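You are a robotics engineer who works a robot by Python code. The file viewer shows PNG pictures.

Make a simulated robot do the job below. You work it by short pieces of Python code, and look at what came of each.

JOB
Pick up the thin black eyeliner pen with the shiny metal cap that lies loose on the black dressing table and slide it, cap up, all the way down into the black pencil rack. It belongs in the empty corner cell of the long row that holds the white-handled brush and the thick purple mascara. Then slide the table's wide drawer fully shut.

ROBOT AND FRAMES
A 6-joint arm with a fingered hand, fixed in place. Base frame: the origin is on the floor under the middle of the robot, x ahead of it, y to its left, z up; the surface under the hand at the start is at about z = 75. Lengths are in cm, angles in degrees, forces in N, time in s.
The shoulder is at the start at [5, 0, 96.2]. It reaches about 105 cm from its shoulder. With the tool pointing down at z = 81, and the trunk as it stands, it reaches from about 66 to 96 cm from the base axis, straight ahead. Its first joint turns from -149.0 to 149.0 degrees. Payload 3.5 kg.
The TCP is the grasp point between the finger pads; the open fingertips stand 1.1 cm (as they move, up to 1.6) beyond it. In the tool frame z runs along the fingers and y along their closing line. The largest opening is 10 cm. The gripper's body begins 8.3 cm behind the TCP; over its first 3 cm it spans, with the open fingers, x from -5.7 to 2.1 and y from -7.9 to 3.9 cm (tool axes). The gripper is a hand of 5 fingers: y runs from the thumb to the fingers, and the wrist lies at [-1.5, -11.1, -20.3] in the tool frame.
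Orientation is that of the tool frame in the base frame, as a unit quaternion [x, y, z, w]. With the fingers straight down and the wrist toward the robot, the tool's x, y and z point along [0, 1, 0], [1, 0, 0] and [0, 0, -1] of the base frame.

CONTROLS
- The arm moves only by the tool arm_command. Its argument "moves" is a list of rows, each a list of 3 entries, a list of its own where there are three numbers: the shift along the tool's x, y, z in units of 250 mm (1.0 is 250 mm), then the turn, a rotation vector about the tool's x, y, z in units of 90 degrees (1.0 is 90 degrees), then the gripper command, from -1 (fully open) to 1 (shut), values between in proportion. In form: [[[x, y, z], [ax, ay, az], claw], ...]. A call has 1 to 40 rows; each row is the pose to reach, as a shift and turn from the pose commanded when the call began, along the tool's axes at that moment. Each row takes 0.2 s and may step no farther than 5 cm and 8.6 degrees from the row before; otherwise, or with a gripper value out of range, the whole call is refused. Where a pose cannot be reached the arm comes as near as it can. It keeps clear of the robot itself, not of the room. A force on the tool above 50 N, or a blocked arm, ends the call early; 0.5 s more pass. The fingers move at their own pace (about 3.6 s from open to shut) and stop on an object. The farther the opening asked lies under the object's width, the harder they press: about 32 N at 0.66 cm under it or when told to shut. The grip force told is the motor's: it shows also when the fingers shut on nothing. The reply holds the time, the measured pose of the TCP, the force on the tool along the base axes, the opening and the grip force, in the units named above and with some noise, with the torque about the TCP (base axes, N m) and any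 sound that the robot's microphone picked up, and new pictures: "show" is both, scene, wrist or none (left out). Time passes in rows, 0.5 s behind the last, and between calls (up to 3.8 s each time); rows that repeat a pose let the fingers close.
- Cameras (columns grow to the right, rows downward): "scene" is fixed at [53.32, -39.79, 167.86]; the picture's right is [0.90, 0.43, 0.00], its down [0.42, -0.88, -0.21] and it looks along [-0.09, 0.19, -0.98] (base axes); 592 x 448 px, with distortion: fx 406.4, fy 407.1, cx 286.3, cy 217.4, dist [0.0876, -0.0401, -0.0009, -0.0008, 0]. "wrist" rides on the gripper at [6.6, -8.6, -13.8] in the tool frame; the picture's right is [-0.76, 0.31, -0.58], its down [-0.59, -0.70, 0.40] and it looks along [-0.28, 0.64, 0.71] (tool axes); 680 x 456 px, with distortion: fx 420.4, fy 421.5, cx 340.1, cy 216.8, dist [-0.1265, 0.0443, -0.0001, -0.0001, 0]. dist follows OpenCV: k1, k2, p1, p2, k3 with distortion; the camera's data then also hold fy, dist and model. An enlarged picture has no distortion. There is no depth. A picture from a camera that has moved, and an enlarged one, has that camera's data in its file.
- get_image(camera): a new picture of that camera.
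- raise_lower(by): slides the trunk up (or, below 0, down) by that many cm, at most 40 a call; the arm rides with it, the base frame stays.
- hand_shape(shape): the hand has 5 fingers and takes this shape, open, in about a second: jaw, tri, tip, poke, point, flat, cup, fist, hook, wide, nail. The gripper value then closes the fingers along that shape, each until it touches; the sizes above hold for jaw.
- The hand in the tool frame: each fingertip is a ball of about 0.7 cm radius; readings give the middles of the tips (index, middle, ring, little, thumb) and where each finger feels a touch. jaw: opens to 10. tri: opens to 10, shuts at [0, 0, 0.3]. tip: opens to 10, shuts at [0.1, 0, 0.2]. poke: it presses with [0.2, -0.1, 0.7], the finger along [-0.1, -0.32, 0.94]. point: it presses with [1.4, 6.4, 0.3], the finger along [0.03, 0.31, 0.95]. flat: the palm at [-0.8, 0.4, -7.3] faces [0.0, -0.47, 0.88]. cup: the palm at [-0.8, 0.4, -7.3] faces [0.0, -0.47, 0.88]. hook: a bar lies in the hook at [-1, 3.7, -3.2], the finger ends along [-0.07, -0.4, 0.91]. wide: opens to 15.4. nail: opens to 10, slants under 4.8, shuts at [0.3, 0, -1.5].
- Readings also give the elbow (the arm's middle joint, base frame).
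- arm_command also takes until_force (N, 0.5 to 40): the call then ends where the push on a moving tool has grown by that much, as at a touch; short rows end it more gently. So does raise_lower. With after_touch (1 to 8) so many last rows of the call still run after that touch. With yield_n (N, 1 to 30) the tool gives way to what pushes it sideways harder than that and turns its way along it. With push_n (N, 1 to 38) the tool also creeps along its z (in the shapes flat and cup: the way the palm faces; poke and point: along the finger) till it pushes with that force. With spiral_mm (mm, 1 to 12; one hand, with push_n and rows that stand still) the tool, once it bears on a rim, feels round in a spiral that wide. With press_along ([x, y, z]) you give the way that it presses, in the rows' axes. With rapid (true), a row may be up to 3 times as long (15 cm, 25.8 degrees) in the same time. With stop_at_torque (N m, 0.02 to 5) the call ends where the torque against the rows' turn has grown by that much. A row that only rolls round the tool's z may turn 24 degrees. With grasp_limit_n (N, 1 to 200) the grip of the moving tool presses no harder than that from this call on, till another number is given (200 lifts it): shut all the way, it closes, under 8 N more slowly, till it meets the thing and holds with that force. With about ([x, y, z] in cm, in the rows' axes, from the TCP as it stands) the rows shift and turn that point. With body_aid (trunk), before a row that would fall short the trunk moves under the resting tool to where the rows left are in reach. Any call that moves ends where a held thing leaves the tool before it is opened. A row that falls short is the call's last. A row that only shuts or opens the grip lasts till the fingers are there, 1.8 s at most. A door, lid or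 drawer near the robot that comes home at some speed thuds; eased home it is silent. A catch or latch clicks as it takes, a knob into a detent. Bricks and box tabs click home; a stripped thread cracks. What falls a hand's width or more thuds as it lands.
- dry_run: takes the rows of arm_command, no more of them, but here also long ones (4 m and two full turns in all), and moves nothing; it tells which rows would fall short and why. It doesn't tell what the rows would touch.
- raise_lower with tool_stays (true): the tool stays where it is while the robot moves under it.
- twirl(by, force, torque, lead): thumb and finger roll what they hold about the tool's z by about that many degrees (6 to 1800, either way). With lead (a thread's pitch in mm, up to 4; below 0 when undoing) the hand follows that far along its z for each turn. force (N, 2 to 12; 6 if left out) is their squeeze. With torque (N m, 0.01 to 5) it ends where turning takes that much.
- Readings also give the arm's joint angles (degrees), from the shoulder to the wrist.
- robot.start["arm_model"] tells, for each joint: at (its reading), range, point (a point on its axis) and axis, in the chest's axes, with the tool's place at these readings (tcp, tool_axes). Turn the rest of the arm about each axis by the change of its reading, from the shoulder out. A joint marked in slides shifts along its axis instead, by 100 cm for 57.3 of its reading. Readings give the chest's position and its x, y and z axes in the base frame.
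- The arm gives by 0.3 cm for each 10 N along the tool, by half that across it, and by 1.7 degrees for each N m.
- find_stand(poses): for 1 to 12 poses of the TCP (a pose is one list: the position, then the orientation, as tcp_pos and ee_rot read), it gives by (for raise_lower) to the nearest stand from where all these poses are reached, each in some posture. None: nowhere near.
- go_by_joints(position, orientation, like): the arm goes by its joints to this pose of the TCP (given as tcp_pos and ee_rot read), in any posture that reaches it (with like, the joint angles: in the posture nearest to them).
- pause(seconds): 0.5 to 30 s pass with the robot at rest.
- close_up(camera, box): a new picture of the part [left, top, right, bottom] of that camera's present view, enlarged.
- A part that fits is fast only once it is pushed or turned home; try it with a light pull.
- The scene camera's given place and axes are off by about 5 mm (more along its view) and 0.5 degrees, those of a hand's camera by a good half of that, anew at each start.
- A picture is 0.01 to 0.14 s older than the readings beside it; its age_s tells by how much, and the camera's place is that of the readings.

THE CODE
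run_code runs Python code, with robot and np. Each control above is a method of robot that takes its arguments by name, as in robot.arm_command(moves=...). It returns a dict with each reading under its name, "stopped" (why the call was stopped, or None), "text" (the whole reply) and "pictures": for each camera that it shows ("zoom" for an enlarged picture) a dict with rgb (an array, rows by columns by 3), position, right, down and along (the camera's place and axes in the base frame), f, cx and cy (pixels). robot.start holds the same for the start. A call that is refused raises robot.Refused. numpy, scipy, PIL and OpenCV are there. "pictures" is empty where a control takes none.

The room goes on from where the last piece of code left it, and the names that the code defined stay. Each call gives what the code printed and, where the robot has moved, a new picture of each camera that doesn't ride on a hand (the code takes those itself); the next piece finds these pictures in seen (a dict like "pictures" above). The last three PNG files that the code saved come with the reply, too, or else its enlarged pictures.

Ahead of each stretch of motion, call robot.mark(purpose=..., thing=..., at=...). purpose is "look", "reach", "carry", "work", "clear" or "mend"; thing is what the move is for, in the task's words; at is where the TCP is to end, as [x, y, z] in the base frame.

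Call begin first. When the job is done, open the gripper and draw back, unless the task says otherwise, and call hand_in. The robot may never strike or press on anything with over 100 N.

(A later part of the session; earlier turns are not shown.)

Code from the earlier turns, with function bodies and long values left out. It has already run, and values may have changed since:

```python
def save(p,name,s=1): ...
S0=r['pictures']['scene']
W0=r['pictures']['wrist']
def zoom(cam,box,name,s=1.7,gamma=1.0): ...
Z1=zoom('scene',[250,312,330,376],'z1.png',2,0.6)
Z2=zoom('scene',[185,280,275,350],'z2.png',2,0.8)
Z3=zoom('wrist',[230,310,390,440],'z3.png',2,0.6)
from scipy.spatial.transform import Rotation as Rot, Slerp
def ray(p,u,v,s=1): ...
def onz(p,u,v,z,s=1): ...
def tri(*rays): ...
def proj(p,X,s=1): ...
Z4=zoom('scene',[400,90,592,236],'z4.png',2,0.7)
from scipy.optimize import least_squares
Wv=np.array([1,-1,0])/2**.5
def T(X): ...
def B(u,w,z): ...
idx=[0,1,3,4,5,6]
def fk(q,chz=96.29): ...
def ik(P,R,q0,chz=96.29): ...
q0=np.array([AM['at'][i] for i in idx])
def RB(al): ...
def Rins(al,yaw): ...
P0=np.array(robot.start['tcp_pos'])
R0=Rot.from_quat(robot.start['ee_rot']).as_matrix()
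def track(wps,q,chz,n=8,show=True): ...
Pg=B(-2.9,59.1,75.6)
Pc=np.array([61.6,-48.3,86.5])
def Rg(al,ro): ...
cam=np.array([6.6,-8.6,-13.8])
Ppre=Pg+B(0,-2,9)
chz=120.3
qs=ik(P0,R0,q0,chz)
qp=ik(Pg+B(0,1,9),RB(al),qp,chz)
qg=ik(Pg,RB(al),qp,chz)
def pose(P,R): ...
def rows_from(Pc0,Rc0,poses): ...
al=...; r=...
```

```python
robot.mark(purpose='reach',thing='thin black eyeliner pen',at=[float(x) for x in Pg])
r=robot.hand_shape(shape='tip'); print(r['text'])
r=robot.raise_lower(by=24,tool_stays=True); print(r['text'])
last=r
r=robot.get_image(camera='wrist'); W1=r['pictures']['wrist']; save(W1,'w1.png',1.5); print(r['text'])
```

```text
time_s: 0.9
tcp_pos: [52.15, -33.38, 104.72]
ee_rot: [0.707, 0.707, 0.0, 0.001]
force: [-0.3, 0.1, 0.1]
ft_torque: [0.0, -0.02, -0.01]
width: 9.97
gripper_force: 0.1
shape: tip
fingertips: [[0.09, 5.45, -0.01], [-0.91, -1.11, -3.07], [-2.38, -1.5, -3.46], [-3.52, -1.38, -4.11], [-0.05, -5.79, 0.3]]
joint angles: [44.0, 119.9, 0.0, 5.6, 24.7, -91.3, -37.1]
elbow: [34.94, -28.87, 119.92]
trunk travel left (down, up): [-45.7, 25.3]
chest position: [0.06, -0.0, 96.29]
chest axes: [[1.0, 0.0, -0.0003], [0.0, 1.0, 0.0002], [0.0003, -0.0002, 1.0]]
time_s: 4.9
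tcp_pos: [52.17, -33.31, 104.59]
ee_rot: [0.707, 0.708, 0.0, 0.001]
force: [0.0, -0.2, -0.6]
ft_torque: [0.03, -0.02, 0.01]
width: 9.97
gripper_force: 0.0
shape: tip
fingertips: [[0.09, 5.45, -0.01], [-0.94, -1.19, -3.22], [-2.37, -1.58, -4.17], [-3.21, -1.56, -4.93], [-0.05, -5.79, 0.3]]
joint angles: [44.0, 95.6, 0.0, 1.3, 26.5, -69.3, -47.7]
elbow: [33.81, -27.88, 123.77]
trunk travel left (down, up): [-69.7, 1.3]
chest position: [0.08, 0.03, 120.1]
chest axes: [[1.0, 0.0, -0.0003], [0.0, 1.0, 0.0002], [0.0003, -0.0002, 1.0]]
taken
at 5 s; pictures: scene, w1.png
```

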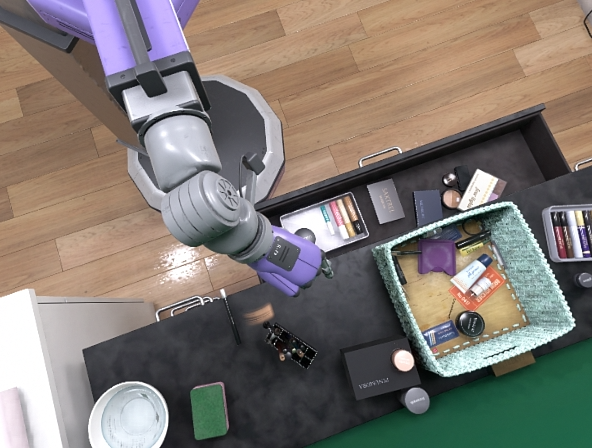

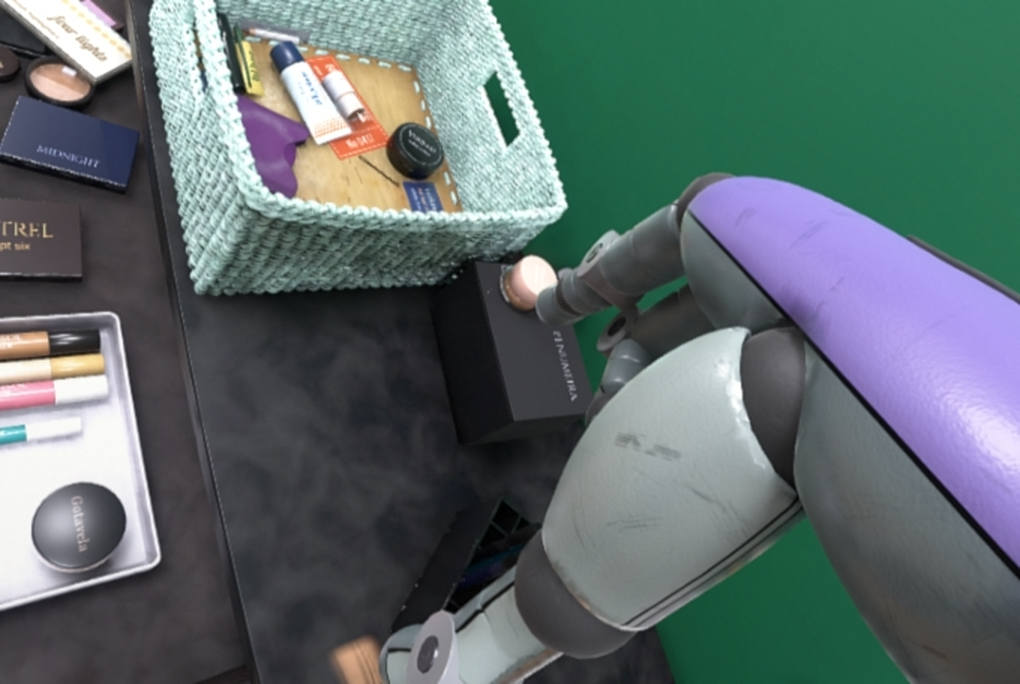

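```python
def cur(r): return np.array(r['tcp_pos'],float),Rot.from_quat(r['ee_rot']).as_matrix()
def curq(r): return np.array([r['joint angles'][i] for i in idx],float)
chz=120.15
Pn,Rn=cur(last); qs=ik(Pn,Rn,curq(last),chz); print(qs,curq(last))
al=38
qg=ik(Pg,RB(al),np.array([38,50,1,85,43,10.]),chz); print('qg',qg)
def sm(s): s=np.clip(s,0,1); return s*s*(3-2*s)
# hover pose
for a,off in ((50,(0,2.5,9)),(48,(-1,3,9)),(45,(-1,3.5,9)),(50,(-2,3,10))):
    print(a,off,ik(Pg+B(*off),RB(a),qg,chz))
from scipy.interpolate import CubicSpline,PchipInterpolator
kn=[0,0.45,0.8,1.0]
qw=lambda s: qs[3:]+(qg[3:]-qs[3:])*s
K=np.array([qs[:3],[48,79,0.6],[45.5,61.5,0.6],qg[:3]])
cs=CubicSpline(kn,K[:,:2],bc_type='natural'); c3=PchipInterpolator(kn,K[:,2])
qpath=lambda s: np.r_[cs(s),c3(s),qw(s)]
hp=np.array([[-5.8,4,-2],[0,4,1],[0,-4.5,1],[-3,4,-1],[-5.8,-5,-8],[-5.8,-7.9,-11],[2,-7.9,-9],cam])
for s in np.linspace(0,1,11):
    q=qpath(s); p,r=fk(q,chz); pts=np.array([T(p+r@c) for c in hp])
    dd=np.maximum(np.maximum(np.array([2,65,75])-pts,pts-np.array([13,80,91])),0)
    print(round(s,2),q,T(p),'clear',np.linalg.norm(dd,axis=1).min().round(1))
```

```text
[ 43.99  95.49   1.34  26.6  -69.18 -47.8 ] [ 44.   95.6   1.3  26.5 -69.3 -47.7]
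qg [38.07 49.62  1.8  91.46 42.35  3.8 ]
50 (0, 2.5, 9) [ 38.89  64.71   0.48 119.05  48.34 -33.69]
48 (-1, 3, 9) [ 40.18  64.13   0.55 116.68  46.18 -31.28]
45 (-1, 3.5, 9) [ 40.16  63.19   0.64 112.9   44.65 -26.2 ]
50 (-2, 3, 10) [ 41.52  65.94   0.41 120.    46.86 -36.74]
0.0 [ 43.99  95.49   1.34  26.6  -69.18 -47.8 ] [ 13.34  60.44 104.59] clear 13.1
0.1 [ 45.07  92.13   1.09  33.09 -58.03 -42.64] [ 14.09  63.26 103.81] clear 12.3
0.2 [ 46.09  88.67   0.87  39.57 -46.88 -37.48] [ 13.89  65.93 103.31] clear 10.5
0.3 [ 46.99  85.02   0.71  46.06 -35.72 -32.32] [ 12.66  68.32 102.71] clear 9.2
0.4 [ 47.72  81.1    0.61  52.55 -24.57 -27.16] [ 10.44  70.24 101.61] clear 8.1
0.5 [ 48.21  76.8    0.6   59.03 -13.42 -22.  ] [ 7.4  71.44 99.64] clear 6.3
0.6 [ 48.24  72.1    0.6   65.52  -2.26 -16.84] [ 3.99 71.51 96.61] clear 3.6
0.7 [ 47.46  66.99   0.6   72.     8.89 -11.68] [ 0.88 70.24 92.52] clear 0.0
0.8 [45.5  61.5   0.6  78.49 20.04 -6.52] [-1.3  67.49 87.57] clear 0.0
0.9 [42.17 55.66  1.   84.97 31.2  -1.36] [-2.33 63.8  81.77] clear 1.3
1.0 [38.07 49.62  1.8  91.46 42.35  3.8 ] [-2.9 59.1 75.6] clear 5.1
at 5 s; pictures: none, as the robot has not moved
```

```python
al=47
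def Ryt(yawleft,a): return Rot.from_euler('z',yawleft,degrees=True).as_matrix()@RB(a)
Ph=Pg+B(0,1.0,10.5); ah=66
def path1(s):
    R=Ryt(135*(1-s),90+(ah-90)*s*s)
    P=Pn+(Ph-Pn)*s+Wv*0.5*np.sin(np.pi*s)
    return P,R
q=qs
for s in np.linspace(0,1,11):
    P,R=path1(s); q=ik(P,R,q,chz)
    print(round(s,2),q,T(P))
track([(Ph,RB(ah)),(Pg+B(0,0,3),RB(al)),(Pg,RB(al))],q,chz,n=4)
```

```text
0.0 [ 43.98  95.51   1.36  26.54 -69.26 -47.65] [ 13.34  60.44 104.59]
0.1 [ 43.78  93.52   0.29  20.28 -62.11 -34.69] [ 11.71  60.56 102.74]
0.2 [ 43.32  91.35  -0.47  12.63 -56.31 -19.7 ] [ 10.09  60.67 100.89]
0.3 [ 42.75  89.03  -0.93   3.9  -52.16  -2.9 ] [ 8.47 60.74 99.04]
0.4 [ 42.2   86.63  -1.16  -5.31 -49.78  15.16] [ 6.84 60.78 97.19]
0.5 [ 41.72  84.16  -1.19 -14.31 -49.    33.78] [ 5.22 60.77 95.34]
0.6 [ 41.3   81.64  -1.07 -22.57 -49.55  52.4 ] [ 3.59 60.71 93.5 ]
0.7 [ 40.91  79.07  -0.81 -29.87 -51.13  70.74] [ 1.97 60.61 91.65]
0.8 [ 40.46  76.46  -0.41 -36.21 -53.56  88.74] [ 0.35 60.46 89.8 ]
0.9 [ 39.93  73.84   0.19 -41.65 -56.85 106.36] [-1.28 60.29 87.95]
1.0 [ 39.29  71.26   1.06 -46.15 -61.07 123.45] [-2.9 60.1 86.1]
   [ 39.08  67.61   0.7  -50.53 -55.77 131.08] 
   [ 38.86  63.8    0.52 -56.17 -50.99 139.91] 
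   [ 38.64  59.9    0.55 -63.21 -47.   150.07] 
   [ 38.41  55.99   0.78 -71.56 -44.11 161.5 ] 

   [ 38.41  55.27   1.03 -72.26 -43.89 162.48] 
   [ 38.41  54.57   1.27 -72.96 -43.67 163.45] 
   [ 38.41  53.88   1.53 -73.66 -43.48 164.41] 
   [ 38.41  53.2    1.78 -74.35 -43.29 165.36]
at 5 s; pictures: none, as the robot has not moved
```

```python
print('brush',T(onz(Z1,255,180,92,2)),T(onz(Z1,412,272,90,2)))
def path1(s):
    R=Ryt(135*(1-s)**1.15,90+(ah-90)*s*s)
    P=Pn+(Ph-Pn)*s+Wv*3.9*np.sin(np.pi*s**0.7)**1.3
    P[2]=Pn[2]+(Ph[2]-Pn[2])*s**1.5
    return P,R
q=qs
hp=np.array([[-5.8,4,-3],[0,3.5,0.8],[0,-4,1],[-3,4,-2],[-5.8,-5,-8],[-5.8,-7.9,-11],[2,-7.9,-9],cam])
for s in np.linspace(0,1,11):
    P,R=path1(s); q=ik(P,R,q,chz); pts=np.array([T(P+R@c) for c in hp])
    dd=np.maximum(np.maximum(np.array([3.5,66,75])-pts,pts-np.array([13,80,92.5])),0)
    print(round(s,2),q,T(P),np.linalg.norm(dd,axis=1).min().round(1))
def claw(w): return float(np.clip(1-2*w/10,-1,1))
def ease(t,a=0.2):
    # trapezoid speed profile
    v=1/(1-a)
    return v*t*t/(2*a) if t<a else (1-v*(1-t)**2/(2*a) if t>1-a else v*(t-a/2))
def steps(P0_,R0_,poses):
    L=[(P0_,R0_)]+[(p,r) for p,r,g in poses]
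    return max(np.linalg.norm(b[0]-a[0]) for a,b in zip(L,L[1:])),max(np.degrees(Rot.from_matrix(a[1].T@b[1]).magnitude()) for a,b in zip(L,L[1:]))
N=23
poses1=[(*path1(min(1,ease(i/N))),claw(10-6.5*min(1,i/13))) for i in range(1,N+1)]
print(steps(Pn,Rn,poses1))
print(robot.dry_run(moves=rows_from(Pn,Rn,poses1+[(Pg+B(0,0,3),RB(al),0.3),(Pg,RB(al),0.3),(Pg+B(0,0,-0.8),RB(al),0.3)]))['text'])
```

```text
brush [ 5.   68.02 92.  ] [ 6.41 69.84 90.  ]
0.0 [ 43.98  95.51   1.36  26.54 -69.26 -47.65] [ 13.34  60.44 104.59] 12.0
0.1 [ 43.48  94.85   1.24  18.8  -62.63 -31.85] [ 11.71  62.36 104.01] 10.7
0.2 [ 42.68  93.62   1.07   9.5  -57.74 -14.28] [ 10.09  63.54 102.94] 9.6
0.3 [ 41.8   91.99   0.91  -0.56 -54.95   4.51] [  8.47  64.12 101.55] 8.3
0.4 [ 41.    90.01   0.76 -10.31 -54.11  23.6 ] [ 6.84 64.19 99.91] 6.6
0.5 [ 40.36  87.7    0.61 -18.98 -54.7   42.24] [ 5.22 63.84 98.05] 4.8
0.6 [ 39.89  85.05   0.48 -26.26 -56.1   60.1 ] [ 3.59 63.2  96.  ] 3.5
0.7 [ 39.56  82.07   0.41 -32.3  -57.8   77.18] [ 1.97 62.38 93.76] 4.6
0.8 [ 39.33  78.76   0.45 -37.4  -59.46  93.58] [ 0.35 61.51 91.36] 5.7
0.9 [ 39.19  75.15   0.67 -41.9  -60.83 109.26] [-1.28 60.68 88.8 ] 5.7
1.0 [ 39.29  71.26   1.06 -46.15 -61.07 123.45] [-2.9 60.1 86.1] 6.0
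(np.float64(1.6938441303432583), np.float64(8.2114604344304))
every row is in reach
fingertips at the last pose, as now bent (base frame): [[35.8, -47.8, 75.0], [38.5, -41.0, 76.7], [37.6, -39.5, 76.3], [36.7, -38.6, 76.3], [43.9, -39.9, 74.8]]
at 5 s; pictures: scene
```

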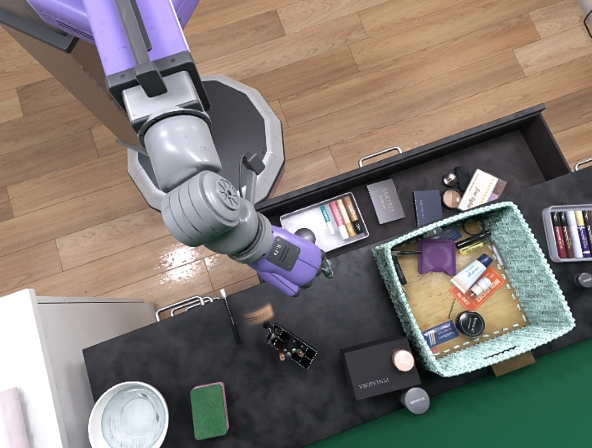

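```python
robot.mark(purpose='reach',thing='thin black eyeliner pen',at=[float(x) for x in Ph])
CMD=[Pn,Rn]
def go(poses,**kw):
    global last
    r=robot.arm_command(moves=rows_from(CMD[0],CMD[1],poses),**kw); last=r
    print(r['text'])
    P,R=cur(r)
    if r['stopped'] is None: CMD[0],CMD[1]=np.array(poses[-1][0]),poses[-1][1]
    else: CMD[0],CMD[1]=P,R
    print('T',T(P),'err',P-poses[-1][0],np.degrees(Rot.from_matrix(R@poses[-1][1].T).as_rotvec()))
    return r
r=go(poses1,show='wrist'); W2=r['pictures']['wrist']; r2=r; save(W2,'w2.png',1.7)
```

```text
time_s: 10.0
tcp_pos: [40.46, -44.5, 86.17]
ee_rot: [0.904, -0.374, 0.19, 0.078]
force: [-0.5, 0.3, 0.4]
ft_torque: [0.03, 0.03, -0.02]
width: 3.47
gripper_force: 0.1
shape: tip
fingertips: [[0.03, 2.43, 0.37], [-0.94, -1.19, -3.22], [-2.32, -1.74, -4.09], [-3.21, -1.56, -4.93], [0.14, -2.59, 0.39]]
joint angles: [39.3, 71.4, 0.0, 1.1, -45.8, -61.3, 123.0]
elbow: [34.05, -23.93, 107.22]
joints allow a turn about the tool's z of: [80.0, -10.0]
trunk travel left (down, up): [-69.7, 1.3]
chest position: [0.07, 0.03, 120.09]
chest axes: [[1.0, 0.0, -0.0002], [0.0, 1.0, 0.0001], [0.0002, -0.0001, 1.0]]
T [-2.86 60.08 86.17] err [0.01 0.05 0.07] [0.25 0.16 0.06]
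at 10 s; pictures: scene, w2.png
```

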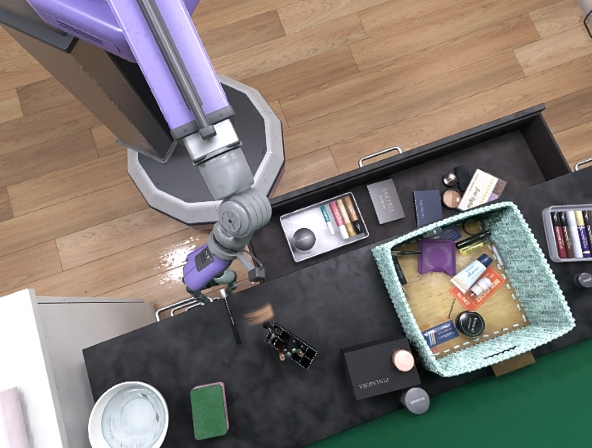

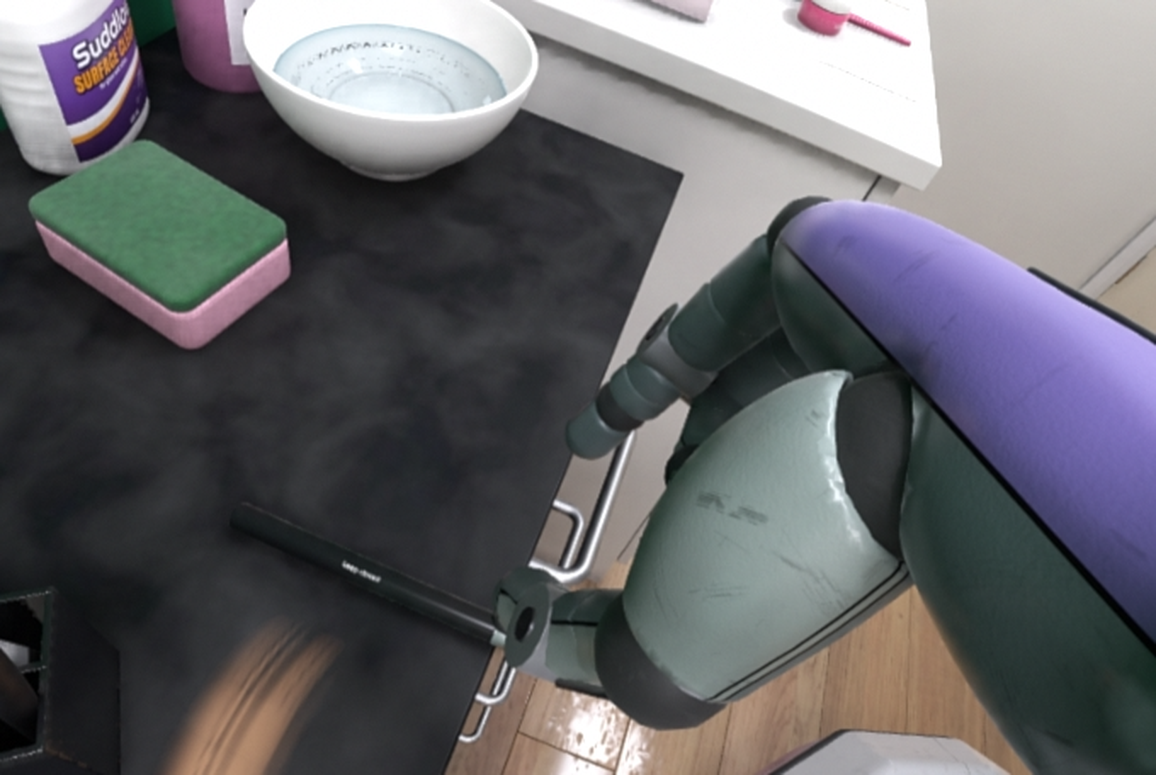

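```python
A1=zoom('wrist',[120,230,380,410],'a1.png',2,0.55)
A2=zoom('scene',[180,255,270,350],'a2.png',2,0.7)
A3=zoom('wrist',[0,320,200,456],'a3.png',2,0.5)
P2,R2=cur(r2)
for i in (0,4):
    X=P2+R2@np.array(r2['fingertips'][i]); print(T(X),proj(A1,X,2),proj(A2,X,2))
```

```text
a1.png (455, 680, 3) 1002.7 568.8 -31.5
a2.png (450, 592, 3) 1948.1 587.6 -179.1
a3.png (455, 680, 3) 1225.3 1091.4 -306.7
[-5.29 60.25 85.84] [1168.64  111.27] [405.83 454.77]
[-0.27 60.36 85.87] [967.59 586.53] [638.96 376.34]
at 10 s; pictures: a1.png, a2.png, a3.png
```

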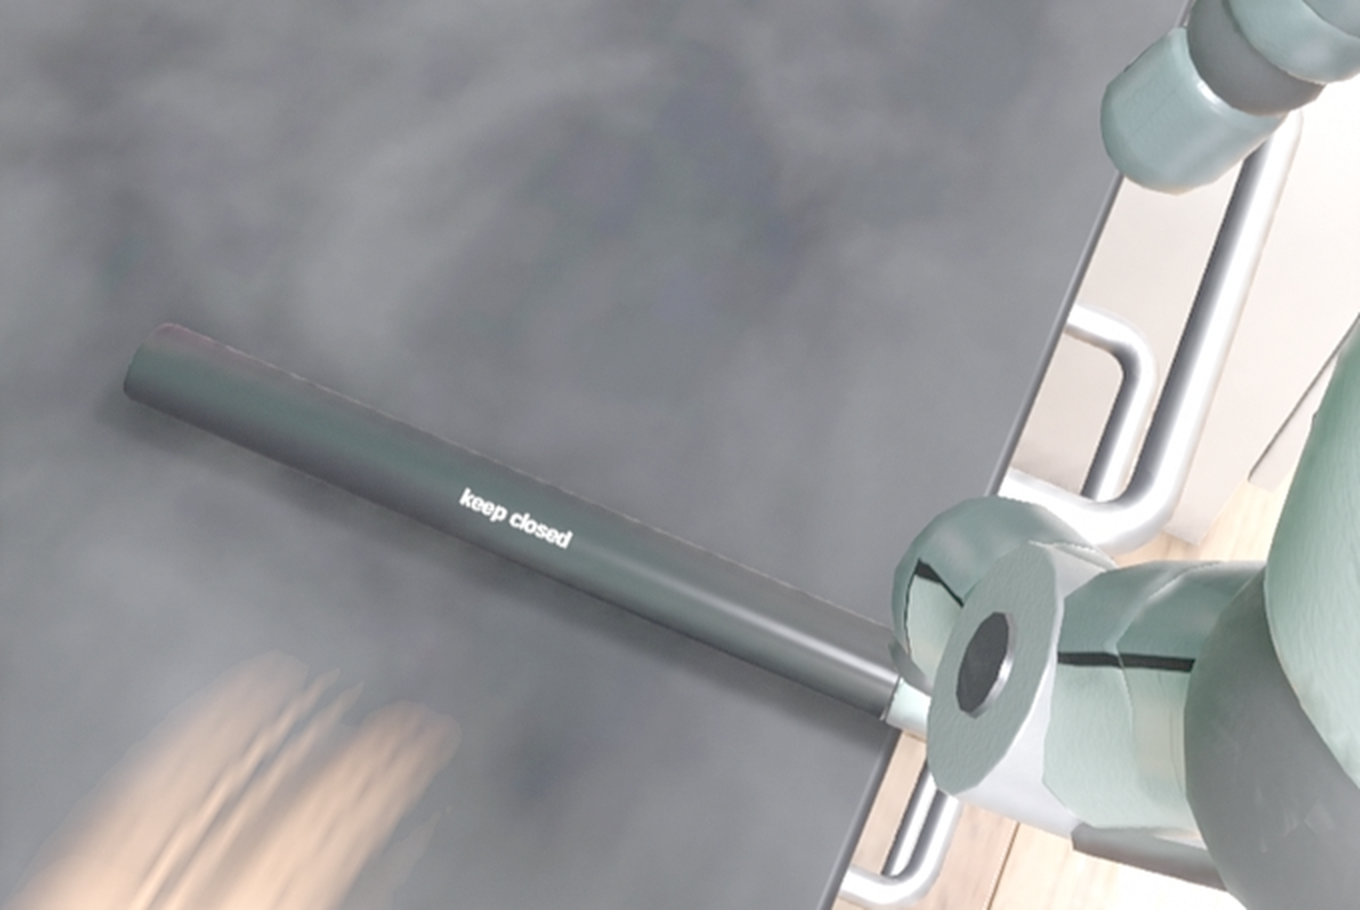

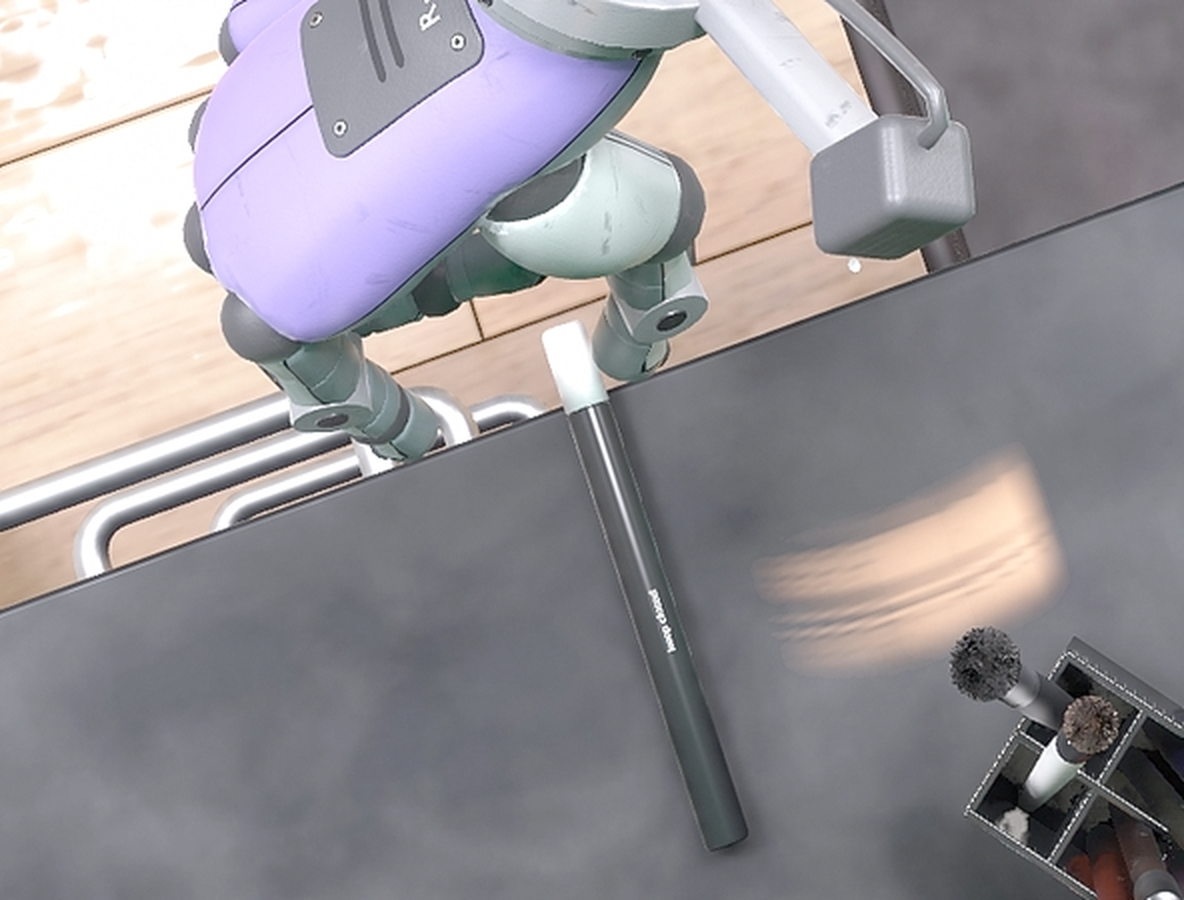

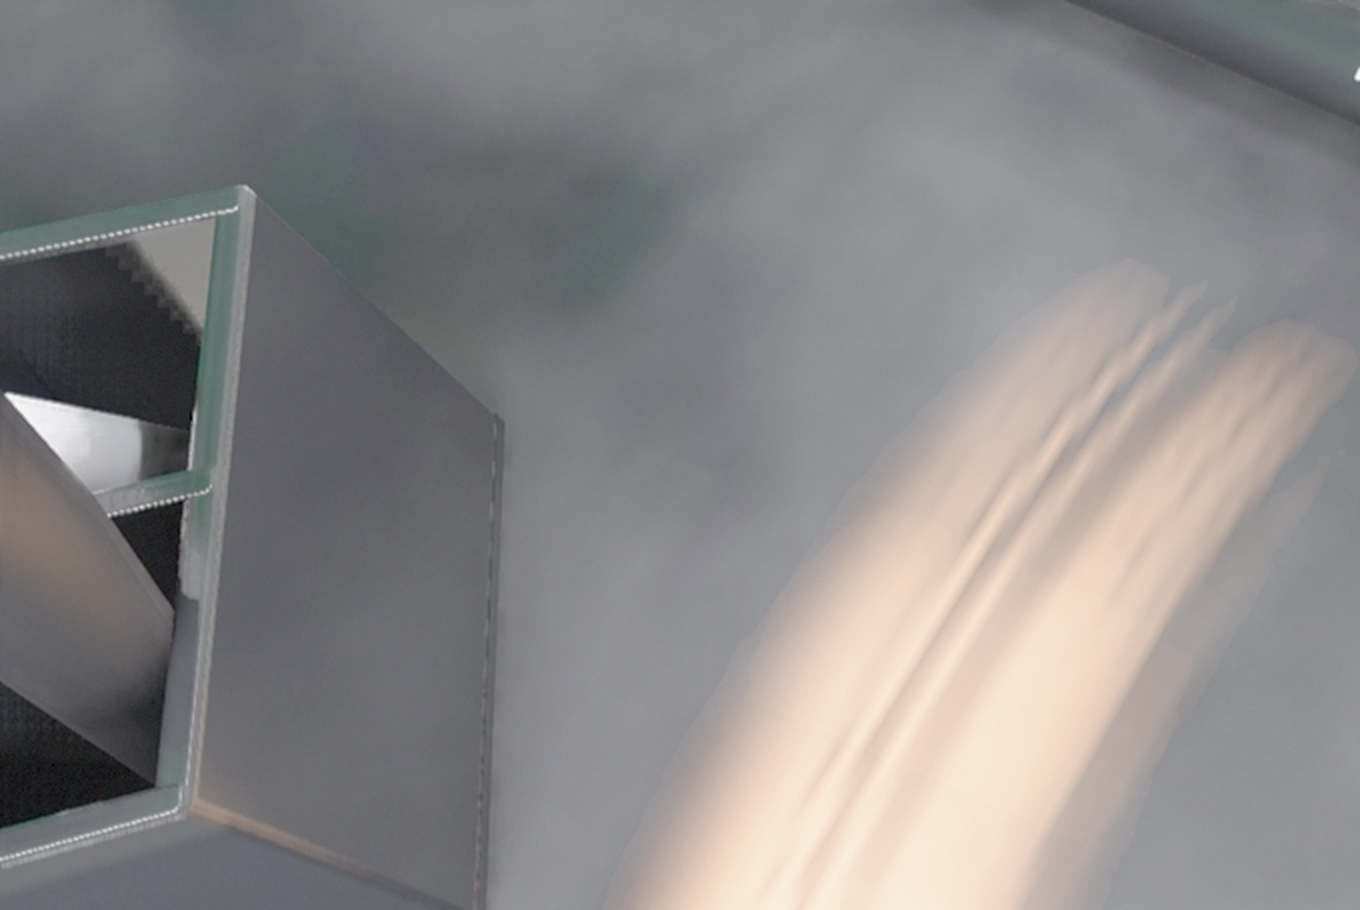

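```python
A4=zoom('wrist',[370,50,580,150],'a4.png',2,1)
A5=zoom('scene',[10,280,110,360],'a5.png',2,1)
```

```text
a4.png (455, 680, 3) 1276.4 -91.3 596.5
a5.png (450, 592, 3) 2329.3 1556.3 -348.0
at 10 s; pictures: a4.png, a5.png
```

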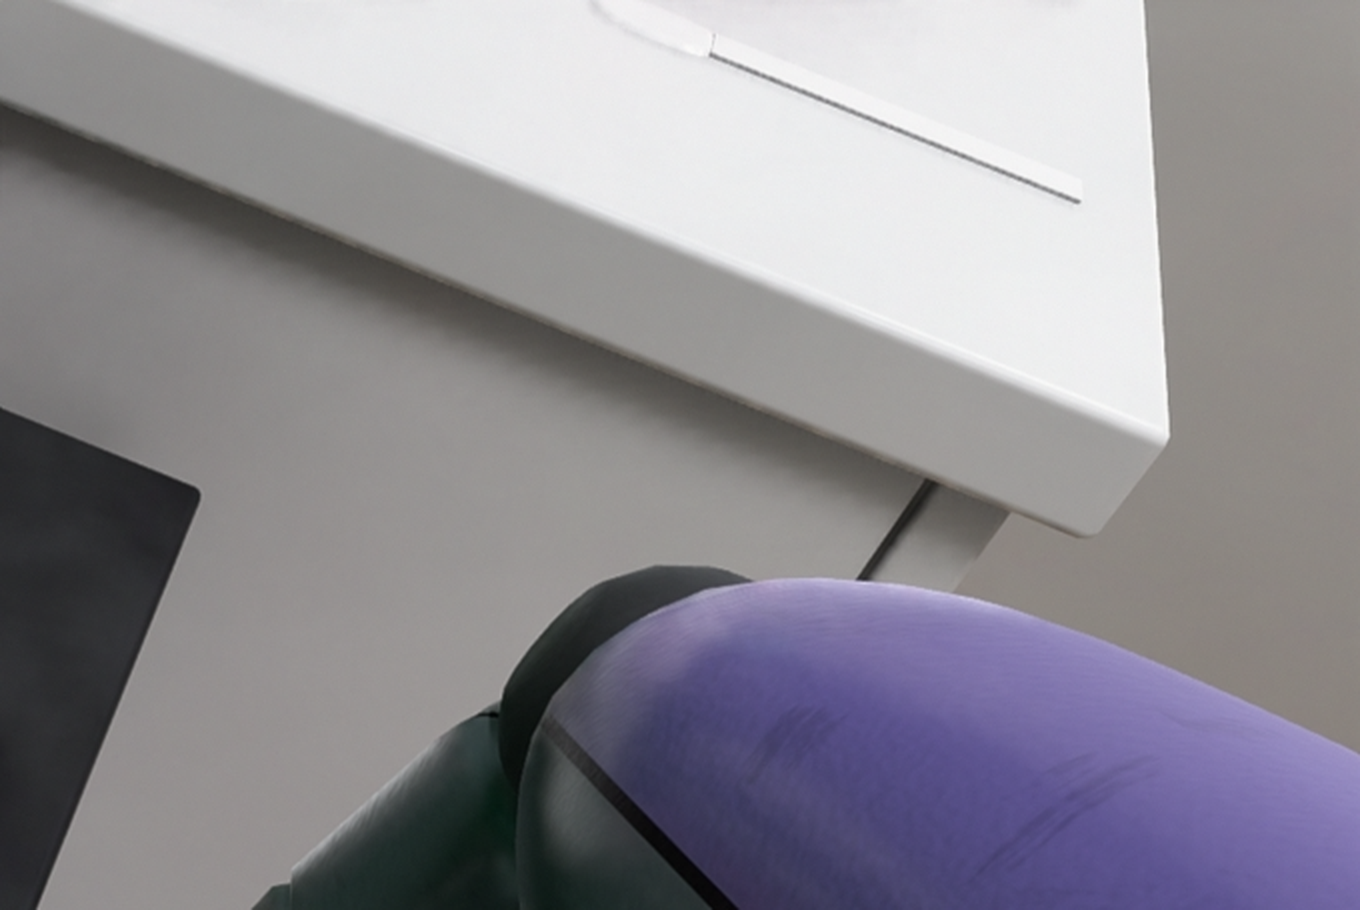

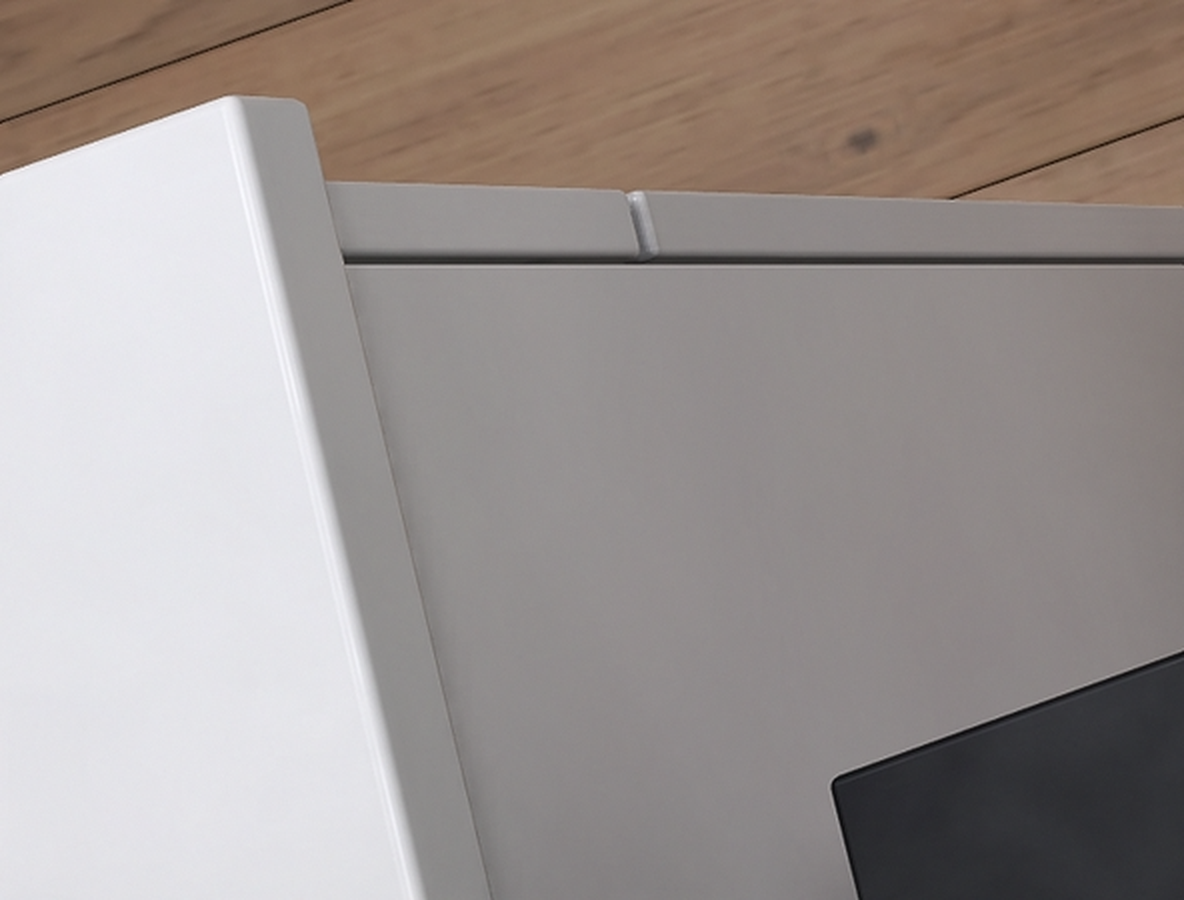

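```python
def corr(p,c,e=None):
    M=np.c_[p['right'],p['down'],p['along']]
    q=dict(p); M2=M@Rot.from_rotvec(np.radians(c[3:6])).as_matrix(); pos=np.array(p['position'])+M@c[:3]
    if e is not None: pos=pos+e[:3]; M2=Rot.from_rotvec(np.radians(e[3:6])).as_matrix()@M2
    q.update(position=pos,right=M2[:,0],down=M2[:,1],along=M2[:,2]); return q
# obs: name, view ('s' or wrist view id), picture, u, v, scale, sigma px
OBS=[
('rA','s',Z1,989,568,2,2),('rA',0,Z3,845,137,2,2),
('rAb','s',Z1,962,520,2,3),('rAb',0,Z3,648,206,2,3),
('rBb','s',Z1,386,142,2,3),('rBb',0,Z3,333,766,2,3),
('rB','s',Z1,376,157,2,3),('rB',2,A3,190,815,2,4),
('rC','s',Z1,219,406,2,3),('rC',2,A3,251,184,2,4),('rCb',2,A3,505,418,2,4),
('rD','s',Z1,838,823,2,2),
('k','s',Z2,634,562,2,2),('k',2,A1,461,495,2,2),
('d','s',Z2,611,480,2,2),('d',2,A1,570,541,2,2),
('tc','s',A5,831,781,2,3),('tc',2,A4,202,490,2,3),
('wc','s',A5,231,95,2,4),('wc',2,A4,1170,437,2,4),
('wcb','s',A5,305,99,2,4),('wcb',2,A4,1093,541,2,4),
('box','s',S0,714,800,2,1.5),('box',0,W0,594,412,1.5,2),
('mid','s',Z4,107,623,2,3),
('pe','s',Z2,711,822,2,3),('pe',2,A1,149,362,2,4),
('i2','s',A2,407,428,2,5),('i2',2,A1,1173,120,2,5),('t2','s',A2,631,347,2,5),
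]
KNOWN={'i2':P2+R2@np.array(r2['fingertips'][0]),'t2':P2+R2@np.array(r2['fingertips'][4])}
def extra(X,zt):
    e=[(X[n][2]-zt)/0.05 for n in ('rAb','rBb','rCb')]+[(X['tc'][2]-zt+0.05)/0.08,(X['pe'][2]-zt-0.52)/0.05,(X['k'][2]-zt-1.02)/0.04,(X['d'][2]-zt-1.02)/0.04]
    for a,b in (('rA','rAb'),('rB','rBb'),('rC','rCb'),('wc','wcb')): e+=list((X[a]-X[b])[:2]/0.04)
    e+=[(X[n][2]-X['rA'][2])/0.03 for n in ('rB','rC','rD')]
    e+=[(zt-75)/0.6]
    return e
def bundle(verbose=True):
    global CS,CW,XE,ZT,EV
    cnt={}
    for o in OBS: cnt.setdefault(o[0],[]).append(o)
    names=[n for n in cnt if len(cnt[n])>1 or n in KNOWN or n in('rCb','rD')]
    views=sorted({o[1] for o in OBS if o[1]!='s'})
    X0=[KNOWN[n] if n in KNOWN else (tri(*[ray(o[2],o[3],o[4],o[5]) for o in cnt[n]])[0] if len(cnt[n])>1 else onz(cnt[n][0][2],*cnt[n][0][3:5],78,cnt[n][0][5])) for n in names]
    nv=len(views); ob=[o for o in OBS if o[0] in names]
    def un(x): return x[:6],x[6:12],x[12],{v:x[13+6*i:19+6*i] for i,v in enumerate(views)},dict(zip(names,x[13+6*nv:].reshape(-1,3)))
    def f(x):
        cs_,cw,zt,ev,X=un(x); res=[]; cache={}
        for n,v,p,u,vv,s,sg in ob:
            if id(p) not in cache: cache[id(p)]=corr(p,cs_) if v=='s' else corr(p,cw,ev[v])
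            res+=list((proj(cache[id(p)],X[n],s)-[u,vv])/sg)
        res+=list(cs_/[.4,.4,.8,.4,.4,.4])+list(cw/[.22,.22,.35,.25,.25,.25])
        for v in views: res+=list(ev[v]/[.04,.04,.04,.07,.07,.07])
        for n in KNOWN:
            if n in X: res+=list((X[n]-KNOWN[n])/0.06)
        return np.array(res+extra(X,zt))
    s=least_squares(f,np.r_[np.zeros(12),75,np.zeros(6*nv),np.ravel(X0)])
    CS,CW,ZT,EV,XE=un(s.x); sd=np.sqrt(np.diag(np.linalg.inv(s.jac.T@s.jac))); SD=un(sd)
    print('cost',s.cost,'CS',CS,'CW',CW,'+-',SD[1],'zt',round(ZT,2),round(SD[2],2))
    if verbose:
        for n in names: print(n,XE[n],T(XE[n]),SD[4][n])
        print([(o[0],o[1],np.round(s.fun[2*i:2*i+2],1).tolist()) for i,o in enumerate(ob) if np.abs(s.fun[2*i:2*i+2]).max()>1])
bundle()
z2=corr(Z2,CS); a1=corr(A1,CW,EV[2])
print('pen',[T(onz(z2,*a,ZT+0.52,2)) for a in ((485,123),(522,232),(711,822))])
print('edge',T(onz(z2,0,406,ZT,2)),T(onz(z2,1055,30,ZT,2)),T(onz(a1,1122,180,ZT,2)),T(onz(a1,832,909,ZT,2)))
```

```text
cost 4.034925619604753 CS [ 0.13  0.22 -0.68 -0.15  0.06  0.02] CW [-0.07 -0.04  0.15 -0.01  0.07 -0.14] +- [0.1  0.09 0.14 0.16 0.18 0.17] zt 75.2 0.24
rA [ 63.63 -46.04  81.32] [12.43 77.55 81.32] [0.13 0.12 0.21]
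rAb [ 63.64 -46.03  75.19] [12.45 77.55 75.19] [0.13 0.12 0.24]
rBb [ 53.28 -44.69  75.19] [ 6.07 69.27 75.19] [0.08 0.09 0.24]
rB [ 53.27 -44.67  81.32] [ 6.08 69.25 81.32] [0.07 0.09 0.21]
rC [ 52.74 -48.76  81.32] [ 2.81 71.77 81.32] [0.07 0.11 0.21]
rCb [ 52.75 -48.76  75.21] [ 2.82 71.78 75.21] [0.07 0.11 0.24]
rD [ 63.12 -50.1   81.32] [ 9.21 80.06 81.32] [0.13 0.13 0.21]
k [ 45.09 -48.9   76.22] [-2.7  66.46 76.22] [0.06 0.1  0.24]
d [ 44.07 -47.87  76.22] [-2.69 65.01 76.22] [0.06 0.09 0.24]
tc [ 18.13 -67.27  75.14] [-34.75  60.39  75.14] [0.24 0.23 0.25]
wc [  3.45 -60.05  80.02] [-40.02  44.9   80.02] [0.33 0.21 0.26]
wcb [  3.45 -60.04  77.72] [-40.01  44.9   77.72] [0.34 0.21 0.27]
box [ 73.74 -50.55  83.09] [16.4  87.88 83.09] [0.26 0.21 0.41]
pe [ 48.12 -52.18  75.72] [-2.87 70.92 75.72] [0.06 0.13 0.24]
i2 [ 38.89 -46.33  85.83] [-5.26 60.25 85.83] [0.05 0.05 0.06]
t2 [ 42.47 -42.86  85.87] [-0.27 60.34 85.87] [0.05 0.05 0.06]
[]
pen [array([-2.91, 58.58, 75.72]), array([-2.88, 60.56, 75.72]), array([-2.88, 70.91, 75.72])]
edge [-12.3  60.3  75.2] [ 6.87 60.36 75.2 ] [-11.38  60.33  75.2 ] [-0.27 60.29 75.2 ]
at 10 s; pictures: none, as the robot has not moved
```

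```python
pin=np.array([0.1,-0.05,0.3])
G=B(-2.89,59.58,ZT+0.52); Rg_=RB(47); Pg=G-Rg_@pin
def lin(Pb,Rb,ga,gb,N,a=0.25):
    Pa,Ra=CMD; sl=Slerp([0,1],Rot.from_matrix([Ra,Rb])); out=[]
    for i in range(1,N+1):
        s=min(1,ease(i/N,a)) if a else i/N
        out.append((Pa+(np.array(Pb)-Pa)*s,sl(s).as_matrix(),ga+(gb-ga)*min(1,2*i/N)))
    return out
Pa=Pg+B(0,0,2.2)
ps=lin(Pa,Rg_,claw(2.6),claw(2.6),8); print(steps(*CMD,ps))
d=robot.dry_run(moves=rows_from(*CMD,ps)); print(d['text'])
if 'every row is in reach' in d['text']:
    robot.mark(purpose='reach',thing='thin black eyeliner pen',at=[float(x) for x in Pa])
    r3=go(ps,show='wrist'); W3=r3['pictures']['wrist']
    B1=zoom('wrist',[90,200,430,420],'b1.png',2,0.55)
    B2=zoom('scene',[190,260,270,324],'b2.png',2,0.7)
    P3,R3=cur(r3)
    for i in (0,4):
        X=P3+R3@np.array(r3['fingertips'][i]); print(T(X),proj(corr(B1,CW),X,2),proj(corr(B2,CS),X,2))
    for n in ('k','d','pe'): print(n,proj(corr(B1,CW),XE[n],2))
    save(W3,'w3.png',1.7)
```

```text
(np.float64(1.3450557267690875), np.float64(3.1666666666666723))
every row is in reach
fingertips at the last pose, as now bent (base frame): [[38.3, -45.9, 78.0], [38.6, -41.1, 80.0], [37.8, -39.6, 79.7], [36.9, -38.8, 79.6], [41.7, -42.4, 78.0]]
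time_s: 11.8
tcp_pos: [39.72, -44.09, 78.28]
ee_rot: [0.859, -0.357, 0.338, 0.141]
force: [-0.4, 0.3, -0.1]
ft_torque: [0.02, -0.04, 0.02]
width: 2.77
gripper_force: 0.1
shape: tip
fingertips: [[0.03, 2.02, 0.38], [-0.86, -1.23, -3.3], [-2.45, -1.66, -4.04], [-3.34, -1.61, -4.8], [-0.09, -2.06, 0.29]]
joint angles: [38.6, 55.8, 0.0, 1.0, -71.7, -43.9, 161.5]
elbow: [30.76, -20.38, 97.68]
joints allow a turn about the tool's z of: [80.0, -20.0]
trunk travel left (down, up): [-69.7, 1.3]
chest position: [0.06, 0.04, 120.09]
chest axes: [[1.0, 0.0, -0.0001], [0.0, 1.0, 0.0001], [0.0001, -0.0001, 1.0]]
T [-3.09 59.26 78.28] err [-0.13 -0.08  0.21] [-0.02  0.05 -0.16]
b1.png (455, 680, 3) 793.1 504.4 39.6
b2.png (450, 592, 3) 2881.1 692.4 -300.0
[-5.11 59.54 78.02] [1026.1   245.74] [336.62 517.11]
[-1.03 59.4  78.  ] [917.54 560.99] [585.91 418.21]
k [466.4 374. ]
d [564.68 399.68]
pe [210.98 315.2 ]
at 12 s; pictures: scene, b1.png, b2.png, w3.png
```

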